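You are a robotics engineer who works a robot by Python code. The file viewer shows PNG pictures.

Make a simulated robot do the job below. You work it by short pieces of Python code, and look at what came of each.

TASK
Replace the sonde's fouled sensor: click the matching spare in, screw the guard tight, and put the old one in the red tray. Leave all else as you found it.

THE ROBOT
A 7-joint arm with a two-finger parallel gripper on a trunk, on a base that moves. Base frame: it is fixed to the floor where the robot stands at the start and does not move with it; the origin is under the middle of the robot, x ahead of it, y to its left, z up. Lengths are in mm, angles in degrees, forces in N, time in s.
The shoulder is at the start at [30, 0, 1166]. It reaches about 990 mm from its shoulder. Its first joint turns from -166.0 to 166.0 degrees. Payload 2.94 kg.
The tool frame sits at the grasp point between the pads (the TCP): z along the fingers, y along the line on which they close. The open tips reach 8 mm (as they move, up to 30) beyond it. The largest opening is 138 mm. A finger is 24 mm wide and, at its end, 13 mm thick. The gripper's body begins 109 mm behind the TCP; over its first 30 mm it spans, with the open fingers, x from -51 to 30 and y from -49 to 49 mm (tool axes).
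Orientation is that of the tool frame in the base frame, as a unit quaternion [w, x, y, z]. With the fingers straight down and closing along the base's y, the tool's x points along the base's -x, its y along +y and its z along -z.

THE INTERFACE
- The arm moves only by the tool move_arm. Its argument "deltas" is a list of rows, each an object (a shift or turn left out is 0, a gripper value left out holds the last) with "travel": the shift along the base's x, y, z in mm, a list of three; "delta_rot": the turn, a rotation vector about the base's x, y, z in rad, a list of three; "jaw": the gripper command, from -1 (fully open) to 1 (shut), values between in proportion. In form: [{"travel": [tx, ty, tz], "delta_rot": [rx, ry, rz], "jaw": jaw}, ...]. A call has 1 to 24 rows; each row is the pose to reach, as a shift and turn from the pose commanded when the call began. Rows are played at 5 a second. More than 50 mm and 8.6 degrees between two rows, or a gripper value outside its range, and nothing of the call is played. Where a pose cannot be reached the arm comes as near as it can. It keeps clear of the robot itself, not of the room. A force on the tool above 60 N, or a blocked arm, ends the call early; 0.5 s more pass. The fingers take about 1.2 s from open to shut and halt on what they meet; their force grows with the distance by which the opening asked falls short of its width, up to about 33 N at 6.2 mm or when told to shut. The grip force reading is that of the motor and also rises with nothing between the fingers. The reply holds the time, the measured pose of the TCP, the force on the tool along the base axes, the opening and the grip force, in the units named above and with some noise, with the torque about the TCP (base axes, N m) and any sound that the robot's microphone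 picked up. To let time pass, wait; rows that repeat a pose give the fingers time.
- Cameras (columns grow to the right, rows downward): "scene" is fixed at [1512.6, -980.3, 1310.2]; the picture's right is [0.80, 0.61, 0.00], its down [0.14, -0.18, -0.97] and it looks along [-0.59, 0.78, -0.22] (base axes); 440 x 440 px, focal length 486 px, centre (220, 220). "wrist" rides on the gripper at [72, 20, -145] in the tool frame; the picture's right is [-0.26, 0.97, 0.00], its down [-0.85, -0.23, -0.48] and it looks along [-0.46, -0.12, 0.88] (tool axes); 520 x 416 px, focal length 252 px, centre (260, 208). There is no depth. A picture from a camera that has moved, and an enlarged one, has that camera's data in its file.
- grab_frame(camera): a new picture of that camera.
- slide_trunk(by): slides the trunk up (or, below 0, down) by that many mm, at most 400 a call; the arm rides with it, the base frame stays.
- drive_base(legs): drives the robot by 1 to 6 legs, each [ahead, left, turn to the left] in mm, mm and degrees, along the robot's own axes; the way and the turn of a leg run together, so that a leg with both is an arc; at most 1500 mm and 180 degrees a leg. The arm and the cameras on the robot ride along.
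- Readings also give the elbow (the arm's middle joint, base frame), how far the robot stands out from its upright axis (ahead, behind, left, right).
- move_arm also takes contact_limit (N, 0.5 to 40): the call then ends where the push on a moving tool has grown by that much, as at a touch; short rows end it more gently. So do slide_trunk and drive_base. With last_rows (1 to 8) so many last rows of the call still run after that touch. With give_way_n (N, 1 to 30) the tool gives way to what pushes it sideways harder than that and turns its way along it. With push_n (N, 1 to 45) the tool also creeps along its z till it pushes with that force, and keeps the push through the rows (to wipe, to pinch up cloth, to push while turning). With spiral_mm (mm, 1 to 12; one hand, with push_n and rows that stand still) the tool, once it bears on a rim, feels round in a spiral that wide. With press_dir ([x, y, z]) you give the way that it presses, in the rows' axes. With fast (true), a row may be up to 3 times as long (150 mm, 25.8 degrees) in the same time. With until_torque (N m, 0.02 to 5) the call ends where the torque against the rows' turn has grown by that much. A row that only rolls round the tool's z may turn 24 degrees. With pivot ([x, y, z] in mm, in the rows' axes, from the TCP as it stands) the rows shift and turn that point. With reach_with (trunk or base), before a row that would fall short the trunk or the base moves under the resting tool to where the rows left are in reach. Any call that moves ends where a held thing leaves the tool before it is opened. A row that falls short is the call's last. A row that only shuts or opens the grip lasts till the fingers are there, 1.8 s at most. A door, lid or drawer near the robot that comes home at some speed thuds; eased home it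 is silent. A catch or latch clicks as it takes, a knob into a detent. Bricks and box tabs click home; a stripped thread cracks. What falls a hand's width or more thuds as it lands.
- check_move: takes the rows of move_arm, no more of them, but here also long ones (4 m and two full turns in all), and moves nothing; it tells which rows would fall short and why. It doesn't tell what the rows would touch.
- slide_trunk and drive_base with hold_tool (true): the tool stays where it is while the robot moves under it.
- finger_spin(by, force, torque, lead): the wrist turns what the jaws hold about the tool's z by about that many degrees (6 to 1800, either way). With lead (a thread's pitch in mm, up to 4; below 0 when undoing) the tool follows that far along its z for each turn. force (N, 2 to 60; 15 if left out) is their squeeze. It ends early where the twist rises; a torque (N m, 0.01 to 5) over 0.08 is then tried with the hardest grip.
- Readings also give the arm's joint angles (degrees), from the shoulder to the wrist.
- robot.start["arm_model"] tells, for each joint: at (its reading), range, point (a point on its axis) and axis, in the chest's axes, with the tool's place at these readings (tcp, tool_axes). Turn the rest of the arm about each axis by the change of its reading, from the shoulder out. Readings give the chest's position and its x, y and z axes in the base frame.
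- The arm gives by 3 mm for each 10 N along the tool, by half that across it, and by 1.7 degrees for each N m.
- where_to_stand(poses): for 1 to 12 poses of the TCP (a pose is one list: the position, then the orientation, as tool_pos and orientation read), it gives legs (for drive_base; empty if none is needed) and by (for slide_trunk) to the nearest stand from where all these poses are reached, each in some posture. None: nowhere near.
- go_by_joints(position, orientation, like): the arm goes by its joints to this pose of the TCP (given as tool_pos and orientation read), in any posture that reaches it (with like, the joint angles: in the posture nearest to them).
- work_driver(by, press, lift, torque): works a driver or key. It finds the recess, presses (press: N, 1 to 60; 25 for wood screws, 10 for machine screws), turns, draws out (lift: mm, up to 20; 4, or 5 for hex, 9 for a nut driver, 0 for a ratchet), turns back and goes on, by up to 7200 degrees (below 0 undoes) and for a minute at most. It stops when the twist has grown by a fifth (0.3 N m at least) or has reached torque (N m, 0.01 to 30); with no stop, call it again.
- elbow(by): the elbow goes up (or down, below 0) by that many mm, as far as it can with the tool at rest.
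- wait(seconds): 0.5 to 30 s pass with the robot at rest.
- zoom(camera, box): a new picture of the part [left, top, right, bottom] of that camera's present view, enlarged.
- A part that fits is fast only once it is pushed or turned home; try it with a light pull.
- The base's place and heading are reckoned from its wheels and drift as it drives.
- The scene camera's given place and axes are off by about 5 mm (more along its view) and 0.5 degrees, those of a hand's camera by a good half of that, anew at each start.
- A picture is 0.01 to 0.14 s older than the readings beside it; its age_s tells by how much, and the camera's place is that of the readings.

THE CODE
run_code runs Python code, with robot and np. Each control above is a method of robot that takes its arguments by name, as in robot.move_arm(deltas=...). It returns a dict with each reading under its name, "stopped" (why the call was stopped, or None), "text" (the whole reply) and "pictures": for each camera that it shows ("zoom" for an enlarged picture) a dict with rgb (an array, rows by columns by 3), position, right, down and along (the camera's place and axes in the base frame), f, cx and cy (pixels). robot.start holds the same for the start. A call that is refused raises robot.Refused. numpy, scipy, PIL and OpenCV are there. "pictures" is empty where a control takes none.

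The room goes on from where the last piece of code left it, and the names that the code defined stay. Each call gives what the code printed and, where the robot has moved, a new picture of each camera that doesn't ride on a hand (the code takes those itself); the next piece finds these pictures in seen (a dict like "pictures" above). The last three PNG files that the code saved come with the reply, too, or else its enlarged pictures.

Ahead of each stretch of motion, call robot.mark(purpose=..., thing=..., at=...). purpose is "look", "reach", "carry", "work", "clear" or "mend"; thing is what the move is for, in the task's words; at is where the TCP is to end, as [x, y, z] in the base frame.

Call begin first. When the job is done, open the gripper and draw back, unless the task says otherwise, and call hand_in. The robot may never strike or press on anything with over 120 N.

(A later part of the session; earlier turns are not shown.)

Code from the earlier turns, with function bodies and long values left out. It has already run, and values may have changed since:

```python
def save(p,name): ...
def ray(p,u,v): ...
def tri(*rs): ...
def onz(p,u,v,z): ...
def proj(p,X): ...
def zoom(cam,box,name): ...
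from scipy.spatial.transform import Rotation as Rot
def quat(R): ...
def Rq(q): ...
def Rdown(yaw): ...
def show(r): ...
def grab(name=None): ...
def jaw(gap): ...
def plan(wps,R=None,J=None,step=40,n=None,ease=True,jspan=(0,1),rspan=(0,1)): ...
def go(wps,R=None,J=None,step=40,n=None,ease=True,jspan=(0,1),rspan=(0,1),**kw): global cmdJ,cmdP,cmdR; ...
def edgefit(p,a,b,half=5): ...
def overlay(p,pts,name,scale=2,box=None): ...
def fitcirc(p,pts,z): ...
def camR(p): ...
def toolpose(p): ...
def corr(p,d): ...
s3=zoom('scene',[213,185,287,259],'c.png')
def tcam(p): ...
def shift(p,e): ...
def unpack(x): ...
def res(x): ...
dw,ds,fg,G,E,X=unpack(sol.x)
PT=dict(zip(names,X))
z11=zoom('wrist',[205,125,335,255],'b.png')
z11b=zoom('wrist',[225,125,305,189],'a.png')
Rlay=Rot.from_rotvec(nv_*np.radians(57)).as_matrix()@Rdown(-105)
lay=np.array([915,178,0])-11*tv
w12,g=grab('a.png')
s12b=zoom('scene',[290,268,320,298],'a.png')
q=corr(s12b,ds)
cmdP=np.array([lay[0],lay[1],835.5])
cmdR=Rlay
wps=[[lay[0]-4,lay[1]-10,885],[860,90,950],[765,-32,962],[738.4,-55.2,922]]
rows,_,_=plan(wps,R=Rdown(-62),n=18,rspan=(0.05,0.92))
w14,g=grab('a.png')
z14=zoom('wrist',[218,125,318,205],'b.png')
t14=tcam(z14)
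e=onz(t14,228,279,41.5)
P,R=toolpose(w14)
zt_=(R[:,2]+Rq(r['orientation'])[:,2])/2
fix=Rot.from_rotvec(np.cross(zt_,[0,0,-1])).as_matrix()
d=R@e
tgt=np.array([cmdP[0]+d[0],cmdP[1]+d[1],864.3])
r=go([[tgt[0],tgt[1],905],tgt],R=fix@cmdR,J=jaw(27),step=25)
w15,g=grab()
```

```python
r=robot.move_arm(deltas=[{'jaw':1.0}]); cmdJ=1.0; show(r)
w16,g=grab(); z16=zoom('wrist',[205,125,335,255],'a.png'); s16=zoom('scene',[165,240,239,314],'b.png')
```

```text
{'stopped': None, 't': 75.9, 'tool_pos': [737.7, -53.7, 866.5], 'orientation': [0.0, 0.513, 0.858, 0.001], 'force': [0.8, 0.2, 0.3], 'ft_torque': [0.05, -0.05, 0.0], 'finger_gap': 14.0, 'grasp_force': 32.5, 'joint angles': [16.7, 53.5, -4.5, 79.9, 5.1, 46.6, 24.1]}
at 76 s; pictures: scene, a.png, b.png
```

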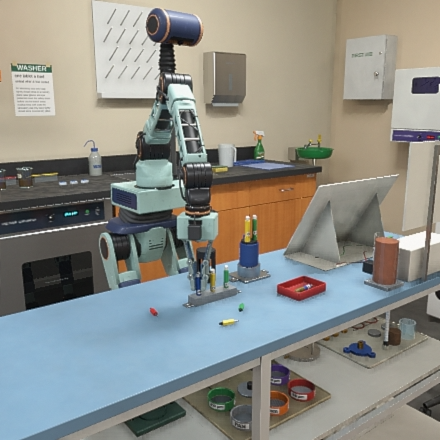

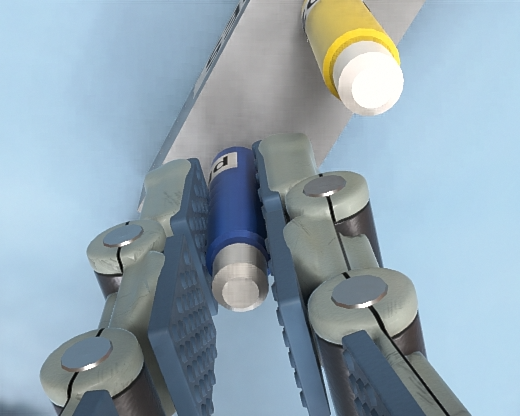

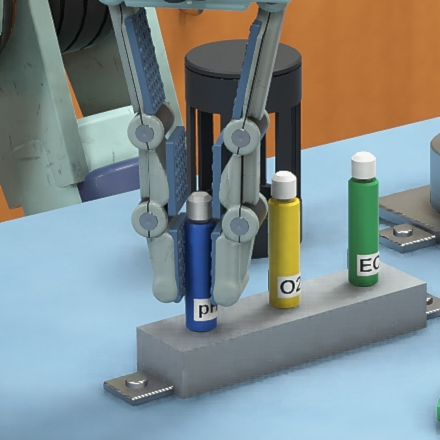

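```python
fix2=Rot.from_rotvec(np.cross([0.006,0.006,-1],[0,0,-1])).as_matrix()
robot.mark(purpose='carry',thing='spare pH sensor',at=[714,197,1000])
wps=[[cmdP[0],cmdP[1],900],[cmdP[0]-1,cmdP[1]+3,955],[715,65,1045],[709,178,1060],[713.8,196.7,1035],[713.8,196.7,1000]]
r=go(wps,R=fix2@Rdown(-15),n=22,rspan=(0.15,0.8))
w17,g=grab(); z17=zoom('wrist',[205,125,335,255],'a.png'); z17b=zoom('wrist',[225,125,305,189],'b.png'); s17=zoom('scene',[211,190,285,264],'c.png'); print(toolpose(w17))
```

```text
t: 80.7
tool_pos: [714.0, 198.8, 1000.3]
orientation: [-0.002, 0.128, 0.992, 0.002]
force: [0.6, -0.7, 0.1]
ft_torque: [0.0, 0.01, 0.01]
finger_gap: 14.0
grasp_force: 32.6
joint angles: [1.5, 25.2, 7.8, 106.2, -4.1, 49.1, 8.0]
elbow: [430.4, 231.5, 1478.4]
joints allow a turn about the tool's z of: [220.0, -230.0]
trunk travel left (down, up): [-386.0, 68.0]
robot x, y, heading: [224.9, 284.2, -15.0]
stands out: [548.0, 283.0, 283.0, 283.0]
chest position: [222.3, 286.9, 1165.9]
chest axes: [[0.9666, -0.2565, 0.0001], [0.2565, 0.9666, 0.0], [-0.0001, 0.0001, 1.0]]
(array([ 713.78,  197.78, 1000.36]), array([[-0.97,  0.25, -0.01],
       [ 0.25,  0.97,  0.01],
       [ 0.01,  0.01, -1.  ]]))
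at 81 s; pictures: scene, a.png, b.png, c.png
```

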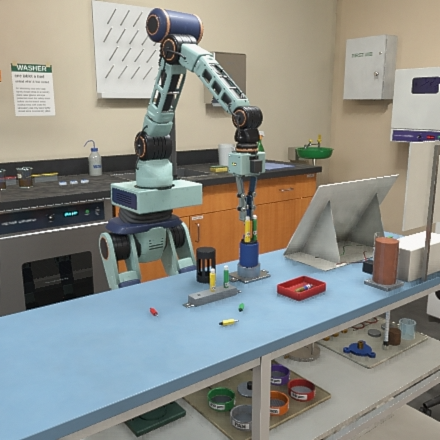

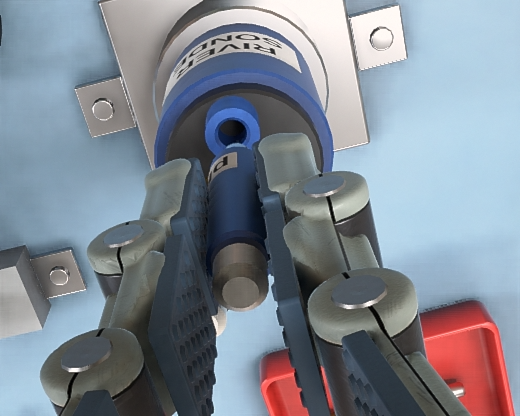

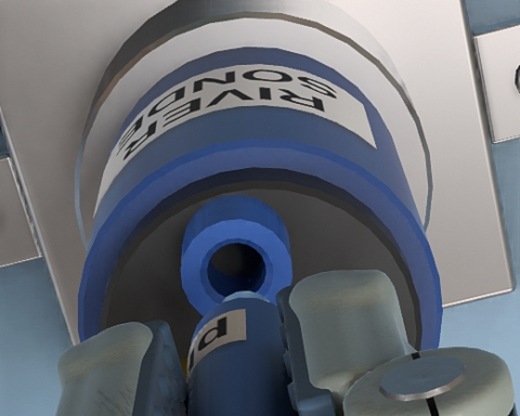

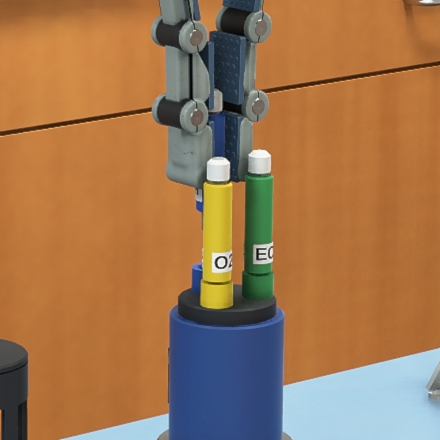

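```python
P,R=toolpose(w17); e=onz(tcam(z17b),236,271.5,73.3); e0=onz(tcam(z11b),238,264,75.6)
top=onz(tcam(z17),240,293,-16.5); top0=onz(tcam(z11),241,297,-17.5)
print(e,e0,top,top0)
plug=np.array([top[0],0,56.]); d=R@(e-plug); print(d)
d=np.clip(d[:2],-1.2,1.2)
robot.mark(purpose='work',thing='spare pH sensor',at=[714,197,972])
xy=cmdP[:2]+d
r=go([[xy[0],xy[1],990],[xy[0],xy[1],964]],n=10,ease=False,contact_limit=22)
w18,g=grab(); z18=zoom('wrist',[205,125,335,255],'a.png'); z18b=zoom('wrist',[225,125,305,189],'b.png'); s18=zoom('scene',[222,205,278,261],'c.png'); print(toolpose(w18))
```

```text
[-0.11 -1.32 73.3 ] [ 0.12 -0.95 75.6 ] [ -0.69  -0.03 -16.5 ] [ -1.02   0.07 -17.5 ]
[ -0.98  -0.98 -17.3 ]
t: 83.0
tool_pos: [712.8, 197.7, 971.8]
orientation: [0.002, 0.128, 0.992, 0.002]
force: [0.0, 2.0, 16.4]
ft_torque: [0.03, 0.04, -0.01]
finger_gap: 14.0
grasp_force: 32.8
joint angles: [1.3, 28.1, 7.4, 107.5, -4.5, 44.6, 8.2]
elbow: [444.3, 226.2, 1467.1]
joints allow a turn about the tool's z of: [220.0, -230.0]
trunk travel left (down, up): [-386.0, 68.0]
robot x, y, heading: [224.8, 284.2, -15.0]
stands out: [547.0, 283.0, 283.0, 283.0]
chest position: [221.4, 287.4, 1165.7]
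chest axes: [[0.9665, -0.2565, 0.0014], [0.2565, 0.9666, -0.0001], [-0.0013, 0.0004, 1.0]]
heard: snap
(array([712.87, 197.54, 971.98]), array([[-0.97,  0.25, -0.  ],
       [ 0.25,  0.97,  0.01],
       [ 0.  ,  0.01, -1.  ]]))
at 83 s; pictures: scene, a.png, b.png, c.png
```

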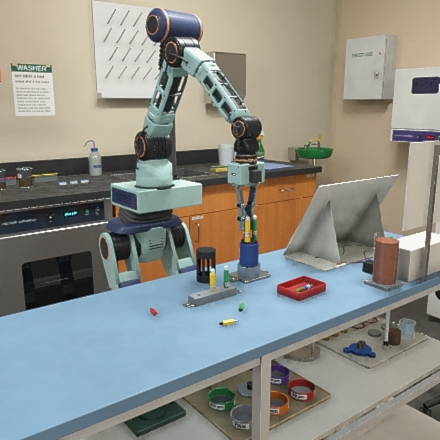

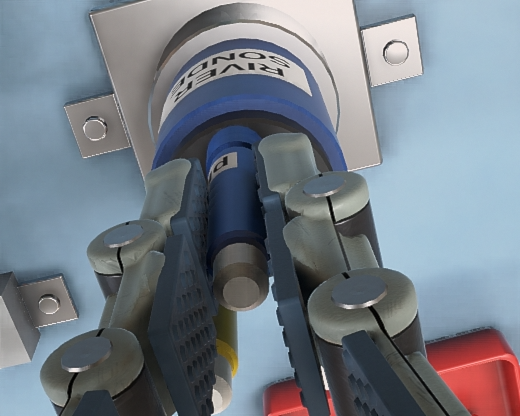

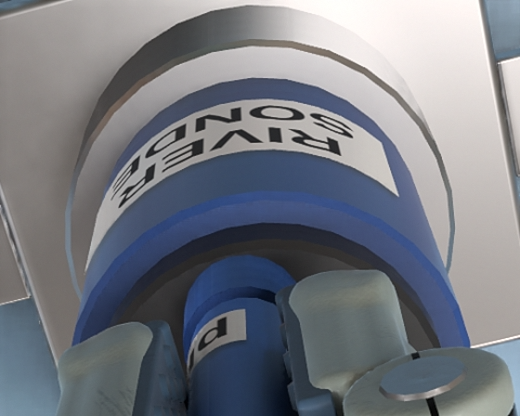

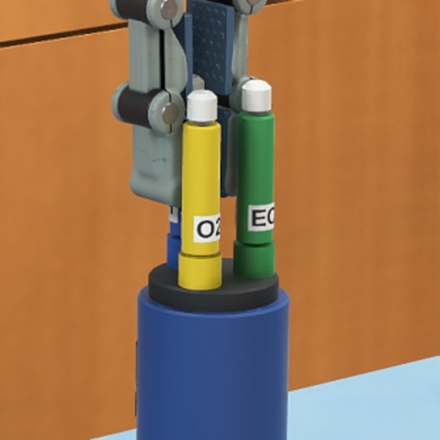

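```python
rows=[{'travel':[0,0,6.0]},{'travel':[0,0,10.0]},{'travel':[0,0,10.0]},{'travel':[0,0,10.0]}]
r=robot.move_arm(deltas=rows); cmdP=cmdP+[0,0,10.0]; print(r['text'])
w19,g=grab(); z19b=zoom('wrist',[225,125,305,189],'b.png'); s19=zoom('scene',[222,205,278,261],'c.png'); print(toolpose(w19)[0])
```

```text
t: 83.9
tool_pos: [712.9, 197.7, 971.8]
orientation: [0.001, 0.128, 0.992, 0.002]
force: [2.2, 3.2, -6.8]
mean force: [2.6, 1.39, -6.73]
ft_torque: [0.0, -0.12, -0.03]
finger_gap: 14.0
grasp_force: 33.0
joint angles: [1.4, 27.8, 7.4, 107.7, -4.4, 44.7, 8.2]
elbow: [443.5, 229.3, 1465.6]
joints allow a turn about the tool's z of: [220.0, -230.0]
trunk travel left (down, up): [-386.0, 68.0]
robot x, y, heading: [224.9, 284.2, -15.0]
stands out: [548.0, 283.0, 283.0, 283.0]
chest position: [224.0, 285.0, 1166.0]
chest axes: [[0.9666, -0.2565, -0.0008], [0.2565, 0.9666, -0.0003], [0.0008, 0.0, 1.0]]
[713.35 198.25 971.52]
at 84 s; pictures: scene, b.png, c.png
```

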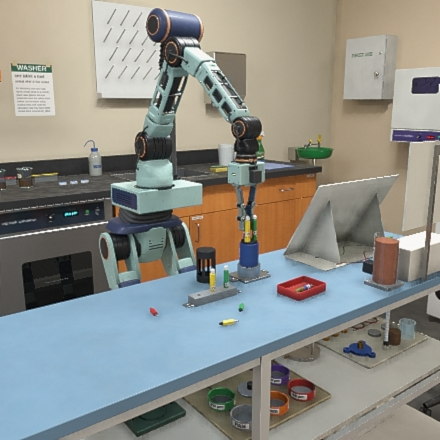

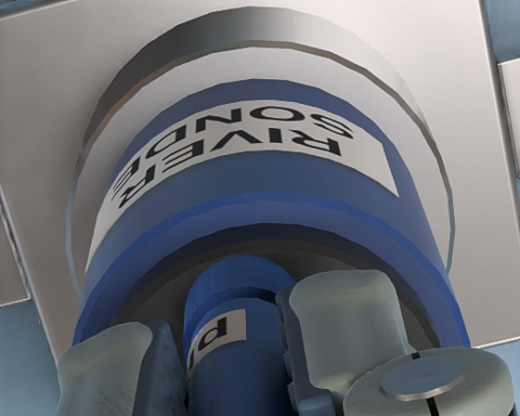

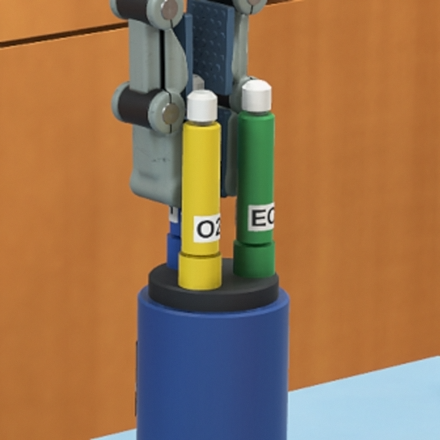

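```python
robot.mark(purpose='clear',thing='spare pH sensor',at=[713,196,1030])
r=go([cmdP+[0,0,-2]],J=jaw(30),n=2,ease=False,jspan=(0,0.5))
robot.mark(purpose='reach',thing='sonde guard',at=[645,90,891])
wps=[[cmdP[0],cmdP[1],1010],[cmdP[0]-6,cmdP[1]-2,1034],[675,140,1025],[648,96,975],[645.2,90.3,940]]
r=go(wps,R=fix2@Rdown(30),J=jaw(80),n=15,rspan=(0.25,1),jspan=(0.35,0.8))
w20,g=grab('a.png'); z20=zoom('wrist',[185,110,355,246],'b.png'); s20=zoom('scene',[222,205,278,261],'c.png'); print(toolpose(w20))
```

```text
t: 84.6
tool_pos: [711.8, 197.1, 973.3]
orientation: [0.001, 0.128, 0.992, 0.002]
force: [-0.3, 0.5, 0.3]
ft_torque: [-0.02, 0.02, 0.0]
finger_gap: 29.6
grasp_force: 0.1
joint angles: [1.5, 27.7, 7.4, 107.8, -4.4, 44.8, 8.0]
elbow: [441.6, 226.6, 1468.5]
joints allow a turn about the tool's z of: [220.0, -230.0]
trunk travel left (down, up): [-386.0, 68.0]
robot x, y, heading: [224.8, 284.2, -15.0]
stands out: [547.0, 283.0, 283.0, 283.0]
chest position: [223.0, 286.3, 1165.9]
chest axes: [[0.9665, -0.2565, 0.0], [0.2565, 0.9665, 0.0], [0.0, 0.0, 1.0]]
t: 88.0
tool_pos: [645.0, 91.1, 941.3]
orientation: [-0.005, -0.261, 0.965, 0.005]
force: [0.9, 0.0, 0.7]
ft_torque: [0.01, 0.0, -0.01]
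finger_gap: 79.4
grasp_force: 0.0
joint angles: [20.5, 28.1, 11.9, 114.7, -8.9, 38.7, -48.1]
elbow: [421.0, 170.0, 1465.2]
joints allow a turn about the tool's z of: [280.0, -170.0]
trunk travel left (down, up): [-386.0, 68.0]
robot x, y, heading: [224.9, 284.2, -15.0]
stands out: [515.0, 283.0, 283.0, 283.0]
chest position: [223.0, 286.3, 1165.9]
chest axes: [[0.9665, -0.2565, 0.0], [0.2565, 0.9665, -0.0001], [0.0, 0.0, 1.0]]
(array([644.23,  92.34, 940.76]), array([[-0.86, -0.5 , -0.01],
       [-0.5 ,  0.86,  0.01],
       [ 0.01,  0.01, -1.  ]]))
at 88 s; pictures: scene, a.png, b.png, c.png
```

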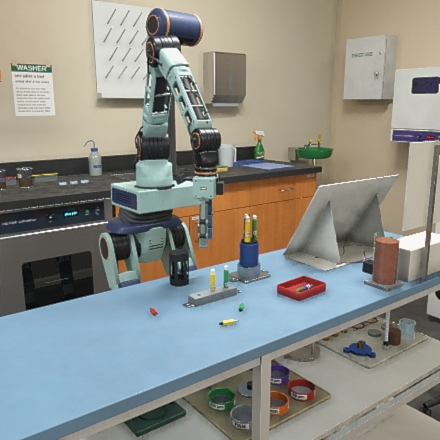

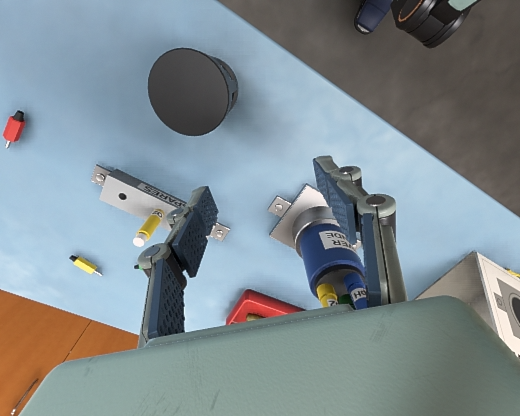

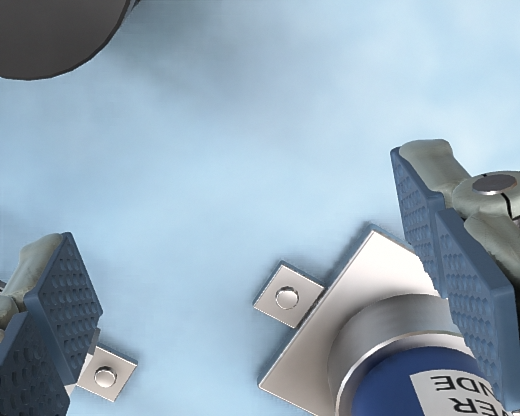

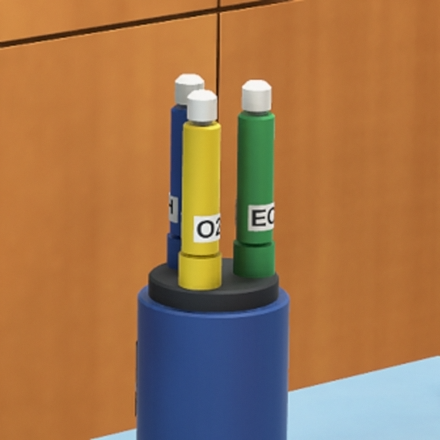

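```python
z20b=zoom('wrist',[125,35,265,147],'a.png'); s20b=zoom('scene',[142,230,216,304],'b.png')
wB,g=grab()
print(np.abs(wB['rgb'].astype(float)-w20['rgb']).mean())
print(onz(corr(w20,dw),189,91,895.5))
```

```text
5.9842810034516765
[594.15  25.03 895.5 ]
at 88 s; pictures: a.png, b.png
```

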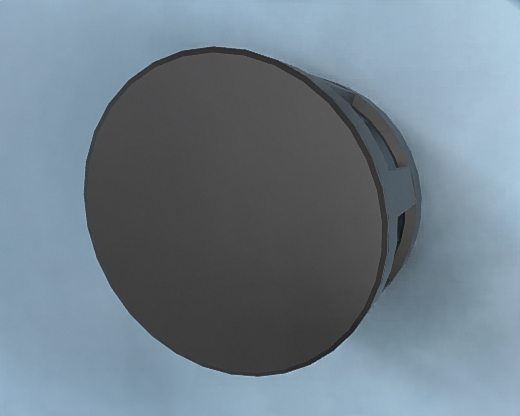

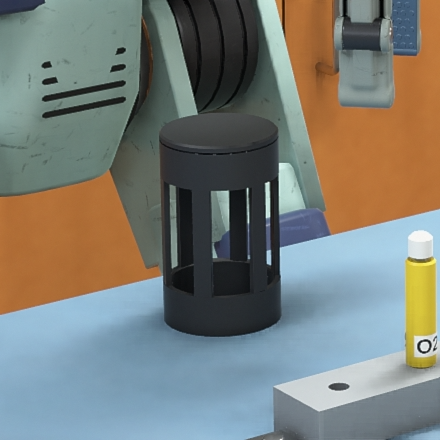

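```python
cc=[(84,190),(215,47),(388,233),(258,376),(122,305),(130,76),(345,345),(350,118)]
c,f_=fitcirc(corr(z20b,dw),cc,895); print(c,f_, tri(ray(corr(z20b,dw),236,222),ray(corr(s20b,ds),219,131)))
P,R=toolpose(w20); zt_=(R[:,2]+Rq(r['orientation'])[:,2])/2
fix3=Rot.from_rotvec(0.8*np.cross(zt_,[0,0,-1])).as_matrix()
xy=c[:2]+(cmdP[:2]-(P[:2]+np.array(r['tool_pos'][:2]))/2); print(xy)
robot.mark(purpose='reach',thing='sonde guard',at=[float(c[0]),float(c[1]),891])
r=go([[xy[0]+10,xy[1]+13,941],[xy[0],xy[1],932]],R=fix3@cmdR,n=6)
w21,g=grab('a.png'); z21=zoom('wrist',[185,110,355,246],'b.png'); print(toolpose(w21))
```

```text
[597.05  25.32  28.9 ] [-0.1  -0.19 -0.15 -0.29  0.1   0.23  0.34  0.06] (array([597.01,  24.36, 892.62]), [0.04086963127202992, 0.04086963127203171])
[597.64  23.9 ]
t: 89.7
tool_pos: [596.1, 24.4, 933.0]
orientation: [0.003, -0.261, 0.965, 0.002]
force: [-0.3, -0.2, -0.4]
ft_torque: [-0.01, 0.01, -0.02]
finger_gap: 79.4
grasp_force: 0.0
joint angles: [31.1, 27.9, 11.1, 116.8, -8.3, 36.0, -59.7]
elbow: [397.3, 139.0, 1468.9]
joints allow a turn about the tool's z of: [290.0, -160.0]
trunk travel left (down, up): [-386.0, 68.0]
robot x, y, heading: [224.9, 284.2, -15.0]
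stands out: [483.0, 283.0, 283.0, 283.0]
chest position: [223.0, 286.3, 1165.9]
chest axes: [[0.9666, -0.2565, 0.0], [0.2565, 0.9666, 0.0], [0.0, 0.0, 1.0]]
(array([597.25,  23.5 , 933.39]), array([[-0.86, -0.5 , -0.  ],
       [-0.5 ,  0.86,  0.01],
       [-0.  ,  0.01, -1.  ]]))
at 90 s; pictures: scene, a.png, b.png
```

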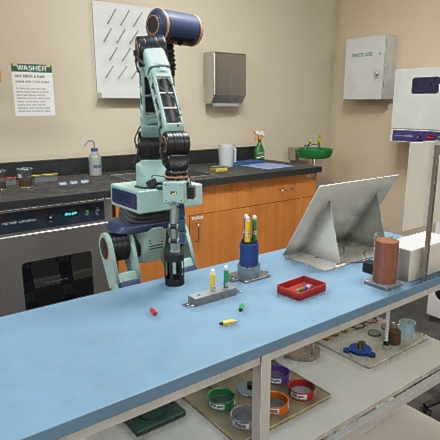

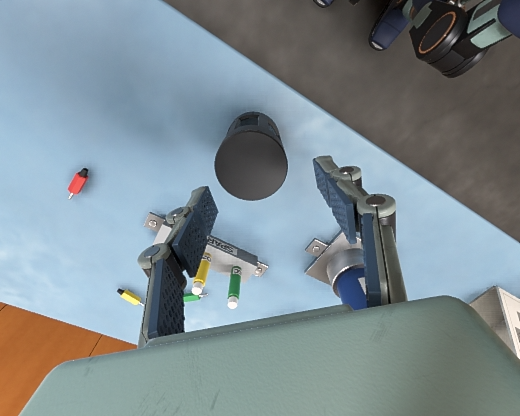

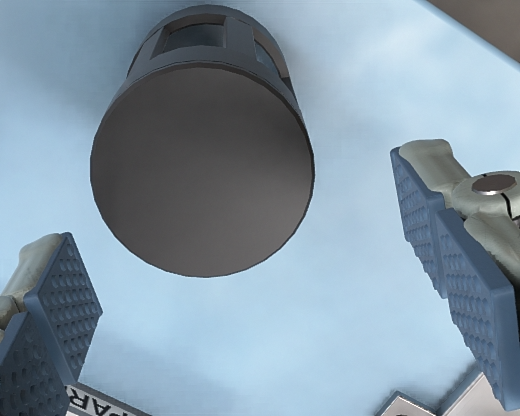

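```python
cc=[(90,168),(314,168),(203,277),(200,66),(123,246),(282,245),(125,94),(280,95)]
for z in (36,38.5,41): print(z,fitcirc(tcam(z21),cc,z))
print(fitcirc(corr(z21,dw),cc,895)[0])
s21b=zoom('scene',[142,230,216,304],'b.png'); z21b=zoom('wrist',[185,110,355,246],'a.png')
```

```text
36 (array([13.49, -5.94, 28.18]), array([ 0.13,  0.21, -0.14, -0.27,  0.25, -0.29, -0.19,  0.3 ]))
38.5 (array([12.65, -6.28, 28.57]), array([ 0.13,  0.21, -0.14, -0.27,  0.26, -0.29, -0.2 ,  0.3 ]))
41 (array([11.8 , -6.61, 28.95]), array([ 0.13,  0.22, -0.14, -0.28,  0.26, -0.3 , -0.2 ,  0.31]))
[589.34  11.97  28.53]
at 90 s; pictures: b.png, a.png
```

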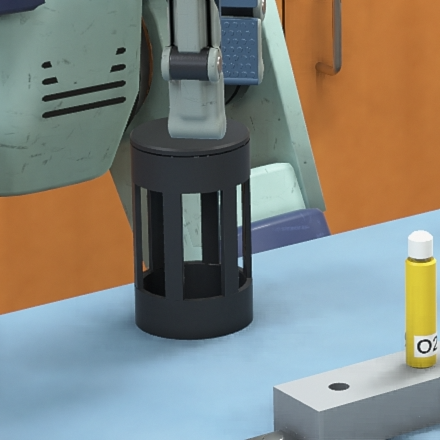

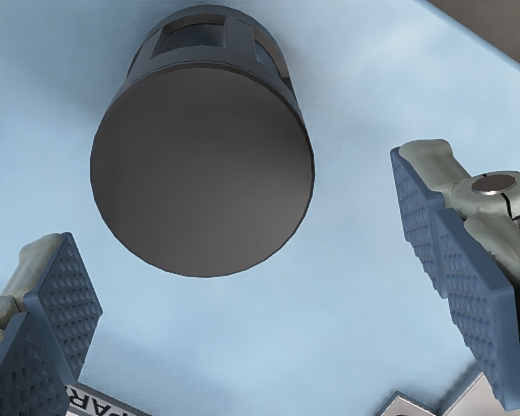

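```python
r=robot.wait(seconds=0.5); show(r)
s22=zoom('scene',[142,230,216,304],'b.png'); z22=zoom('wrist',[185,110,355,246],'a.png')
def darkc(p):
    im=p['rgb'].astype(float).mean(2)[:300,60:360]; m=im<125; m[230:,:50]=0; yy,xx=np.nonzero(m); return xx.mean(),yy.mean(),m.sum()
print(darkc(z21),darkc(z21b),darkc(z22))
```

```text
{'stopped': None, 't': 90.2, 'tool_pos': [596.0, 24.7, 933.2], 'orientation': [0.002, -0.261, 0.965, 0.002], 'force': [-0.5, 0.7, -0.8], 'ft_torque': [0.01, 0.02, -0.01], 'finger_gap': 79.4, 'grasp_force': 0.1, 'joint angles': [31.1, 27.9, 11.1, 116.8, -8.3, 36.1, -59.6]}
(np.float64(142.13065482981062), np.float64(142.8582481176495), np.int64(48211)) (np.float64(140.34319694180942), np.float64(140.50785785077161), np.int64(49441)) (np.float64(139.75421445773296), np.float64(141.77243969141597), np.int64(48998))
at 90 s; pictures: scene, b.png, a.png
```

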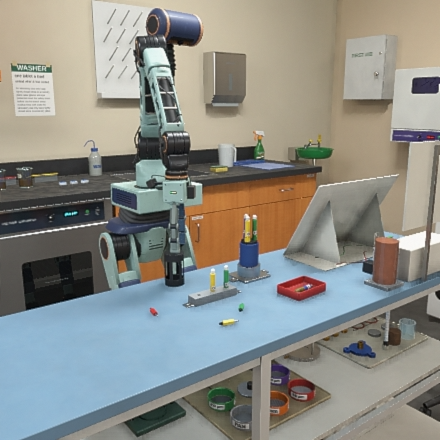

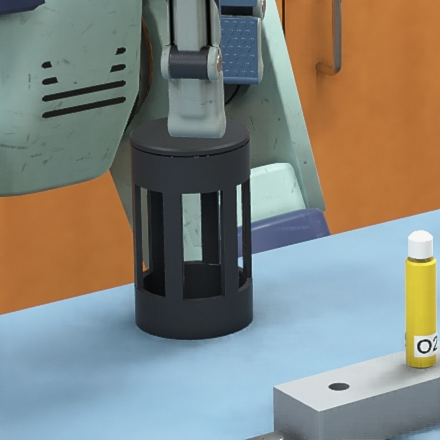

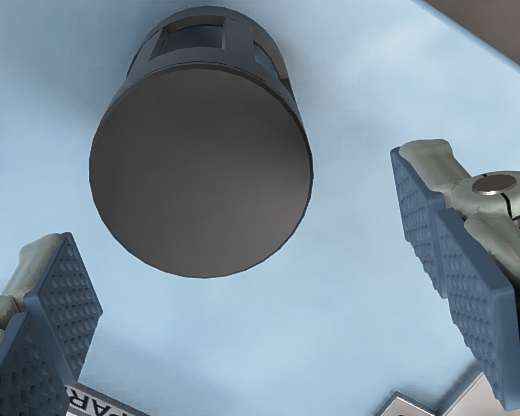

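```python
P,R=toolpose(z22); d=R@np.array([12.4,-6.5,38.3]); xy=cmdP[:2]+d[:2]; print(xy)
robot.mark(purpose='reach',thing='sonde guard',at=[float(xy[0]),float(xy[1]),891])
r=go([[xy[0]+1,xy[1]+1.5,922],[xy[0],xy[1],910],[xy[0],xy[1],890.5]],n=5)
w23,g=grab(); z23=zoom('wrist',[185,150,355,286],'b.png'); s23=zoom('scene',[142,230,216,304],'c.png'); print(toolpose(w23))
```

```text
[590.1   12.26]
t: 91.5
tool_pos: [588.5, 12.9, 891.9]
orientation: [0.002, -0.261, 0.965, 0.002]
force: [-0.1, -0.5, -0.3]
ft_torque: [-0.02, 0.01, -0.01]
finger_gap: 79.4
grasp_force: 0.0
joint angles: [31.6, 33.3, 9.6, 116.9, -9.8, 30.5, -60.2]
elbow: [412.6, 116.5, 1444.2]
joints allow a turn about the tool's z of: [290.0, -160.0]
trunk travel left (down, up): [-386.0, 68.0]
robot x, y, heading: [224.9, 284.2, -15.0]
stands out: [479.0, 283.0, 283.0, 283.0]
chest position: [223.0, 286.3, 1165.9]
chest axes: [[0.9665, -0.2565, 0.0], [0.2565, 0.9665, 0.0], [0.0, 0.0, 1.0]]
(array([589.59,  11.61, 890.58]), array([[-0.86, -0.51, -0.  ],
       [-0.51,  0.86,  0.  ],
       [-0.  ,  0.  , -1.  ]]))
at 92 s; pictures: scene, b.png, c.png
```

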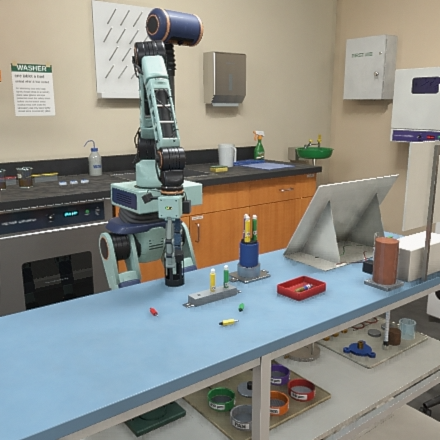

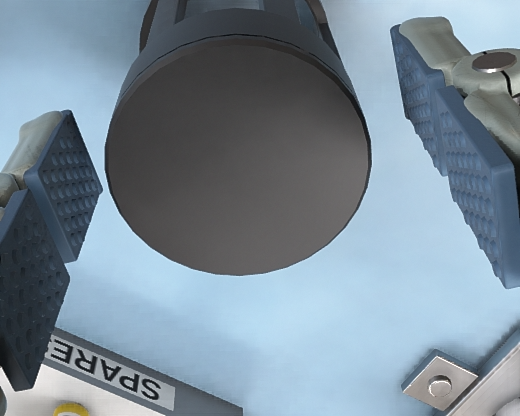

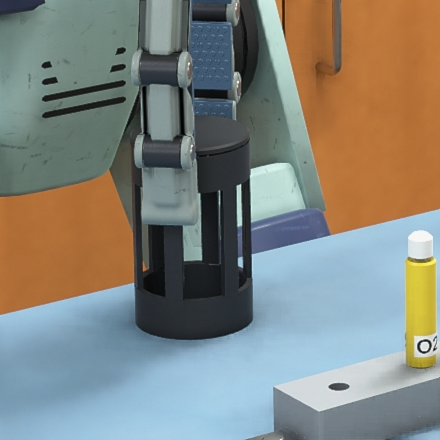

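```python
r=robot.move_arm(deltas=[{'jaw':1.0}]); cmdJ=1.0; show(r)
if 55<r['finger_gap']<60:
    robot.mark(purpose='carry',thing='sonde guard',at=[729,193,1005])
    wps=[[cmdP[0],cmdP[1],940],[612,42,1055],[697,153,1118],[728.8,192.3,1097]]
    r=go(wps,n=16)
w24,g=grab(); z24=zoom('wrist',[185,150,355,286],'a.png'); z24b=zoom('wrist',[205,85,325,181],'b.png'); s24=zoom('scene',[208,172,292,256],'c.png'); print(toolpose(w24))
```

```text
{'stopped': None, 't': 92.6, 'tool_pos': [588.5, 12.9, 891.9], 'orientation': [0.002, -0.261, 0.965, 0.002], 'force': [1.1, -0.7, 0.4], 'ft_torque': [0.02, 0.02, 0.02], 'finger_gap': 57.4, 'grasp_force': 32.2, 'joint angles': [31.6, 33.3, 9.5, 117.0, -9.8, 30.4, -60.2]}
t: 96.2
tool_pos: [727.6, 193.0, 1097.4]
orientation: [0.002, -0.261, 0.965, 0.002]
force: [0.0, -0.1, -1.1]
ft_torque: [-0.01, 0.01, -0.02]
finger_gap: 57.4
grasp_force: 32.4
joint angles: [11.7, 20.8, 20.5, 96.5, -7.7, 64.0, -34.1]
elbow: [398.9, 218.3, 1489.1]
joints allow a turn about the tool's z of: [220.0, -180.0]
trunk travel left (down, up): [-386.0, 68.0]
robot x, y, heading: [224.9, 284.2, -15.0]
stands out: [567.0, 283.0, 283.0, 283.0]
chest position: [223.0, 286.3, 1165.9]
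chest axes: [[0.9665, -0.2565, -0.0001], [0.2565, 0.9665, 0.0], [0.0001, 0.0, 1.0]]
(array([ 726.94,  193.2 , 1096.3 ]), array([[-0.86, -0.5 , -0.  ],
       [-0.5 ,  0.86,  0.  ],
       [-0.  ,  0.  , -1.  ]]))
at 96 s; pictures: scene, a.png, b.png, c.png
```

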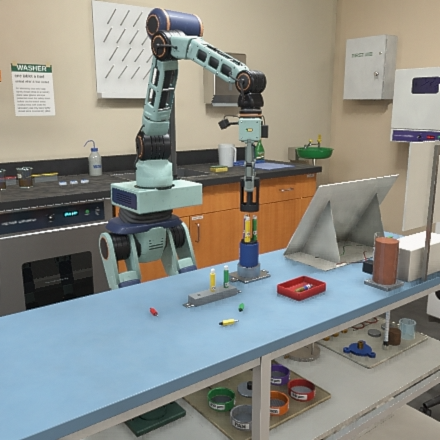

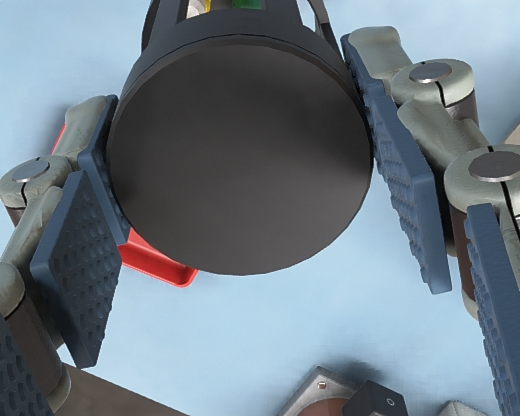

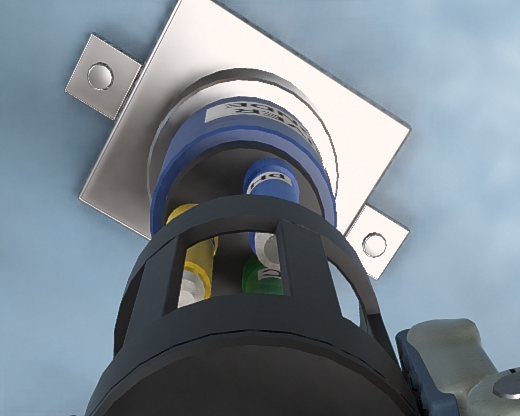

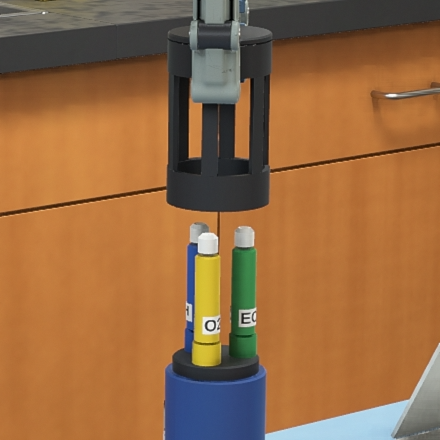

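```python
q=corr(s24,ds); print([proj(q,[728.8,192.9,z]) for z in (905,1002,1101)])
q=corr(z24b,dw); a=onz(q,99,76,804.8); b=onz(q,374,245,804.8); mid=(a+b)/2; print(a,b,mid)
P,R=toolpose(w24)
cc=[(106,158),(371,157),(239,275),(239,42),(146,240),(332,240),(149,72),(329,72)]
for z in (-6,-4.5,-3): print(z,fitcirc(tcam(z24),cc,z)[0])
print('bottom',P+R@np.array([0,0,95]))
```

```text
[array([215.89, 370.72]), array([217.96, 205.38]), array([220.15,  31.27])]
[710.09 132.59 804.8 ] [743.52 252.83 804.8 ] [726.8  192.71 804.8 ]
-6 [ 1.91  0.28 27.81]
-4.5 [ 1.13  0.09 28.11]
-3 [ 0.36 -0.11 28.4 ]
bottom [ 726.81  193.67 1001.3 ]
at 96 s; pictures: none, as the robot has not moved
```

```python
xy=cmdP[:2]+[0.4,-0.6]
r=go([[xy[0],xy[1],1085],[xy[0],xy[1],1026]],n=8)
s25=zoom('scene',[213,185,287,259],'a.png')
if not r['stopped'] and np.linalg.norm(r['force'])<5:
    r=go([[xy[0],xy[1],997]],n=8,ease=False,contact_limit=5)
w26,g=grab(); z26b=zoom('wrist',[205,85,325,181],'b.png'); s26=zoom('scene',[213,185,287,259],'c.png'); print(toolpose(w26))
```

```text
t: 98.3
tool_pos: [728.5, 191.6, 1027.6]
orientation: [0.002, -0.261, 0.965, 0.002]
force: [-0.2, 0.8, -2.0]
ft_torque: [0.01, -0.01, -0.01]
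finger_gap: 57.4
grasp_force: 32.8
joint angles: [12.1, 26.1, 21.0, 101.5, -10.9, 54.3, -31.7]
elbow: [425.6, 207.3, 1476.1]
joints allow a turn about the tool's z of: [260.0, -180.0]
trunk travel left (down, up): [-386.0, 68.0]
robot x, y, heading: [224.9, 284.2, -15.0]
stands out: [568.0, 283.0, 283.0, 283.0]
chest position: [223.0, 286.3, 1166.2]
chest axes: [[0.9665, -0.2565, 0.0], [0.2565, 0.9665, 0.0], [0.0, 0.0, 1.0]]
t: 100.3
tool_pos: [728.2, 192.1, 1005.5]
orientation: [0.002, -0.261, 0.965, 0.001]
force: [0.3, 0.4, 0.3]
ft_torque: [-0.03, 0.03, 0.0]
finger_gap: 57.4
grasp_force: 33.0
joint angles: [11.5, 27.7, 20.4, 102.9, -11.8, 51.3, -31.0]
elbow: [431.9, 202.4, 1470.5]
joints allow a turn about the tool's z of: [260.0, -180.0]
trunk travel left (down, up): [-386.0, 67.0]
robot x, y, heading: [224.9, 284.2, -15.0]
stands out: [567.0, 283.0, 283.0, 283.0]
chest position: [222.9, 286.3, 1166.1]
chest axes: [[0.9665, -0.2565, 0.0], [0.2565, 0.9665, 0.0], [0.0, 0.0, 1.0]]
stopped in row 8: the force on the tool changed by as much as was asked; the commanded pose now lies on the row's line, as far along as the tool got
(array([ 728.52,  193.19, 1006.81]), array([[-0.86, -0.5 ,  0.  ],
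       [-0.5 ,  0.86,  0.  ],
       [-0.  ,  0.  , -1.  ]]))
at 100 s; pictures: scene, a.png, b.png, c.png
```

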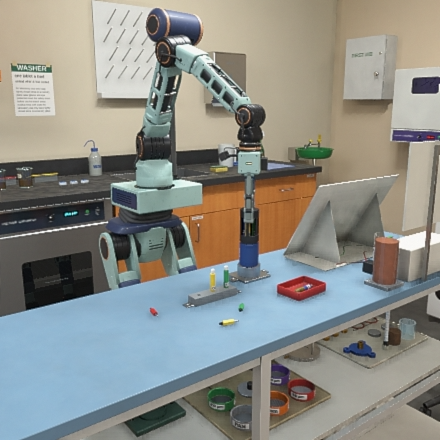

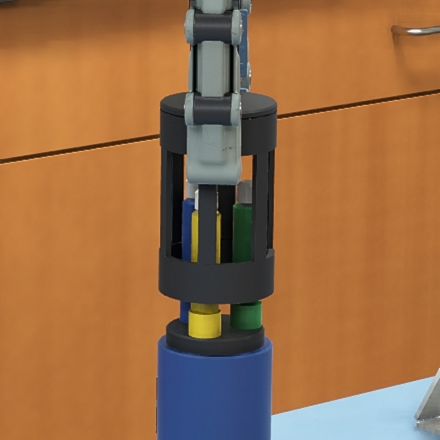

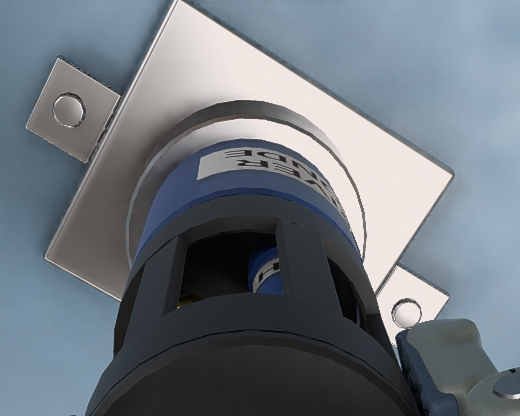

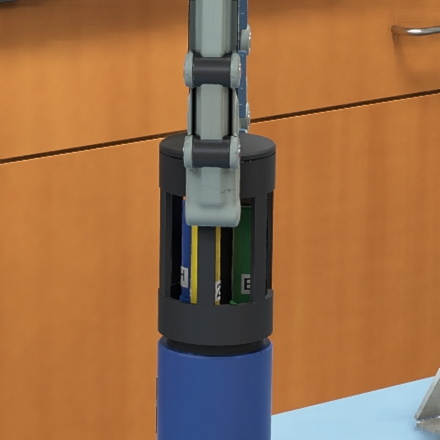

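```python
robot.mark(purpose='work',thing='sonde guard',at=[729,193,999])
r=robot.finger_spin(by=1260,force=25,torque=0.9,lead=2.5); print(r['text'])
w27,g=grab('a.png'); z27b=zoom('wrist',[205,85,325,181],'b.png'); s27=zoom('scene',[213,185,287,259],'c.png'); print(toolpose(w27))
```

```text
t: 147.7
tool_pos: [727.4, 193.5, 998.7]
orientation: [0.001, 0.821, 0.571, 0.0]
force: [0.2, -0.5, 0.0]
mean force: [0.14, 0.57, 0.27]
ft_torque: [0.01, -0.02, 0.04]
finger_gap: 70.8
grasp_force: 0.0
joint angles: [-24.9, 29.5, -25.8, 102.9, 15.8, 51.3, 87.5]
elbow: [456.3, 299.6, 1463.3]
trunk travel left (down, up): [-386.0, 67.0]
robot x, y, heading: [224.9, 284.2, -15.0]
stands out: [572.0, 283.0, 283.0, 283.0]
chest position: [223.0, 286.3, 1166.2]
chest axes: [[0.9665, -0.2565, 0.0], [0.2565, 0.9665, 0.0], [0.0, 0.0, 1.0]]
fingers rolled: 1089.0
strokes: 9
stopped: the twist at the wrist rose to the torque asked for
(array([730.15, 192.74, 998.52]), array([[ 0.35,  0.94,  0.  ],
       [ 0.94, -0.35, -0.  ],
       [ 0.  ,  0.  , -1.  ]]))
at 148 s; pictures: scene, a.png, b.png, c.png
```

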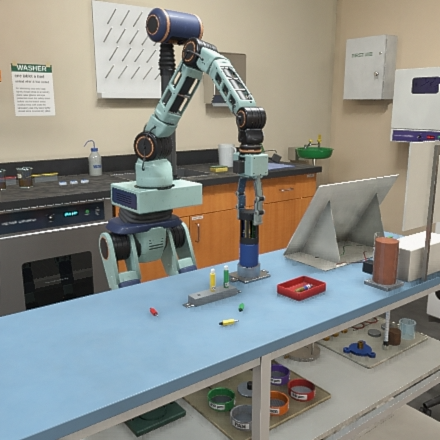

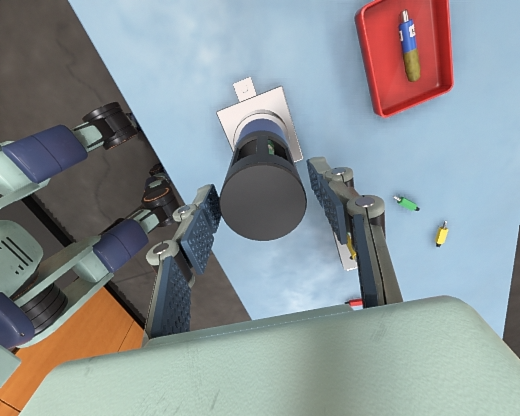

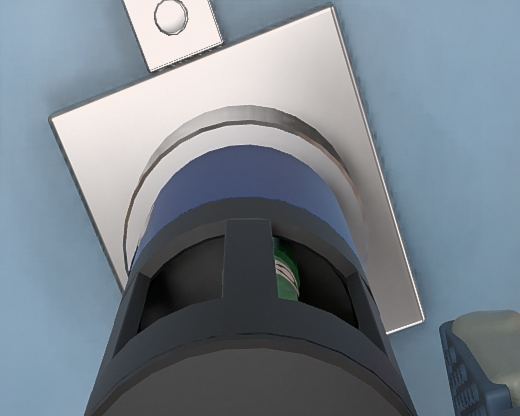

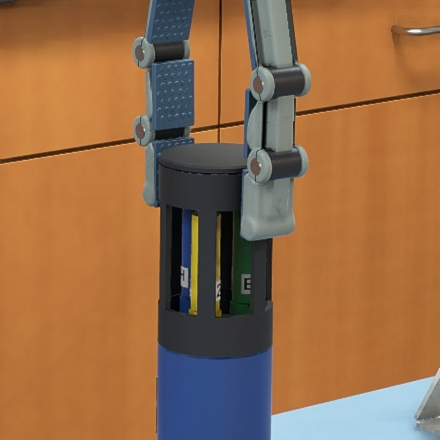

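```python
def edge(p):
    im=p['rgb'].astype(float); b=(im[...,2]-im[...,0])[345:372,195:235].mean(1); h=(b[:4].mean()+b[-4:].mean())/2
    k=np.argmax(b>h); return 345+k-1+(h-b[k-1])/(b[k]-b[k-1])
print('seat edge before/after (0.5 mm per px)',edge(s3),edge(s27))
if abs(edge(s3)-edge(s27))<0.6:
    cmdP=(np.array(r['tool_pos'])+toolpose(w27)[0])/2; cmdR=Rq(r['orientation']); cmdJ=jaw(70.8)
    robot.mark(purpose='clear',thing='sonde guard',at=[620,150,1120])
    r=go([cmdP+[0,0,30],cmdP+[0,0,60],[690,178,1108],[620,150,1120]],J=jaw(100),n=11,jspan=(0,0.5))
    s28=zoom('scene',[213,195,287,269],'a.png'); s28b=zoom('scene',[135,170,345,380],'b.png'); w28,g=grab('c.png')
```

```text
seat edge before/after (0.5 mm per px) 356.991156462585 357.04774167987324
t: 150.4
tool_pos: [620.0, 149.9, 1120.1]
orientation: [0.001, 0.821, 0.571, 0.002]
force: [0.2, 1.1, 0.1]
ft_torque: [0.04, -0.01, 0.01]
finger_gap: 100.1
grasp_force: 0.1
joint angles: [-25.9, 5.1, -31.9, 113.0, 3.0, 62.4, 88.1]
elbow: [316.5, 275.5, 1517.3]
joints allow a turn about the tool's z of: [80.0, -260.0]
trunk travel left (down, up): [-386.0, 67.0]
robot x, y, heading: [224.9, 284.2, -15.0]
stands out: [492.0, 283.0, 283.0, 283.0]
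chest position: [223.0, 286.3, 1166.2]
chest axes: [[0.9665, -0.2565, 0.0], [0.2565, 0.9665, 0.0], [0.0, 0.0, 1.0]]
at 150 s; pictures: scene, a.png, b.png, c.png
```

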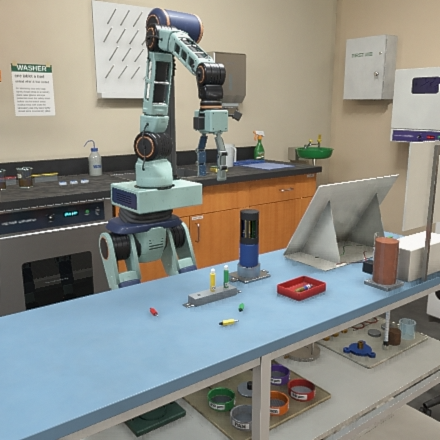

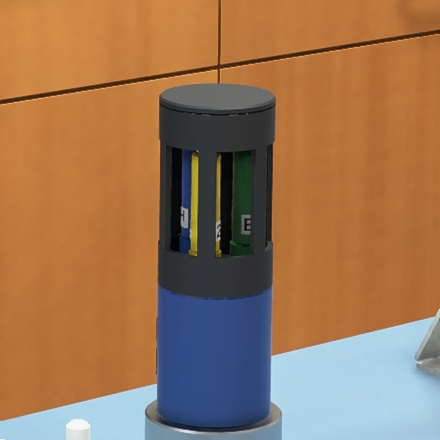

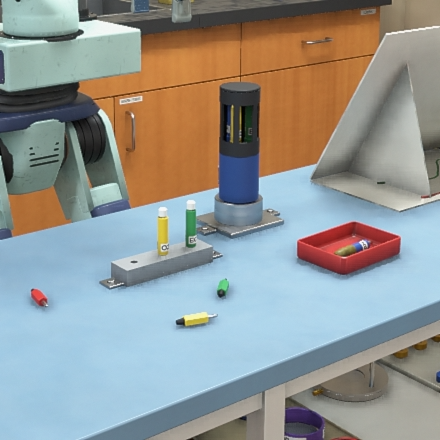

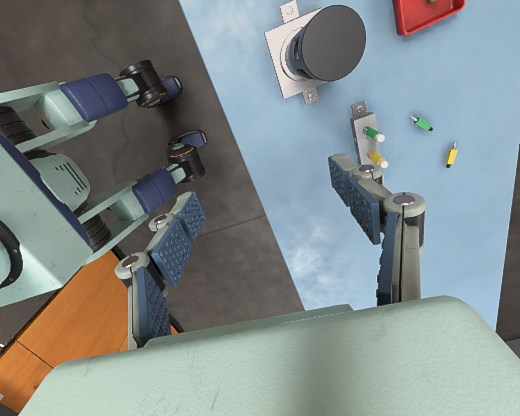

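Request:
hand_in()

```text
Handed in.
```

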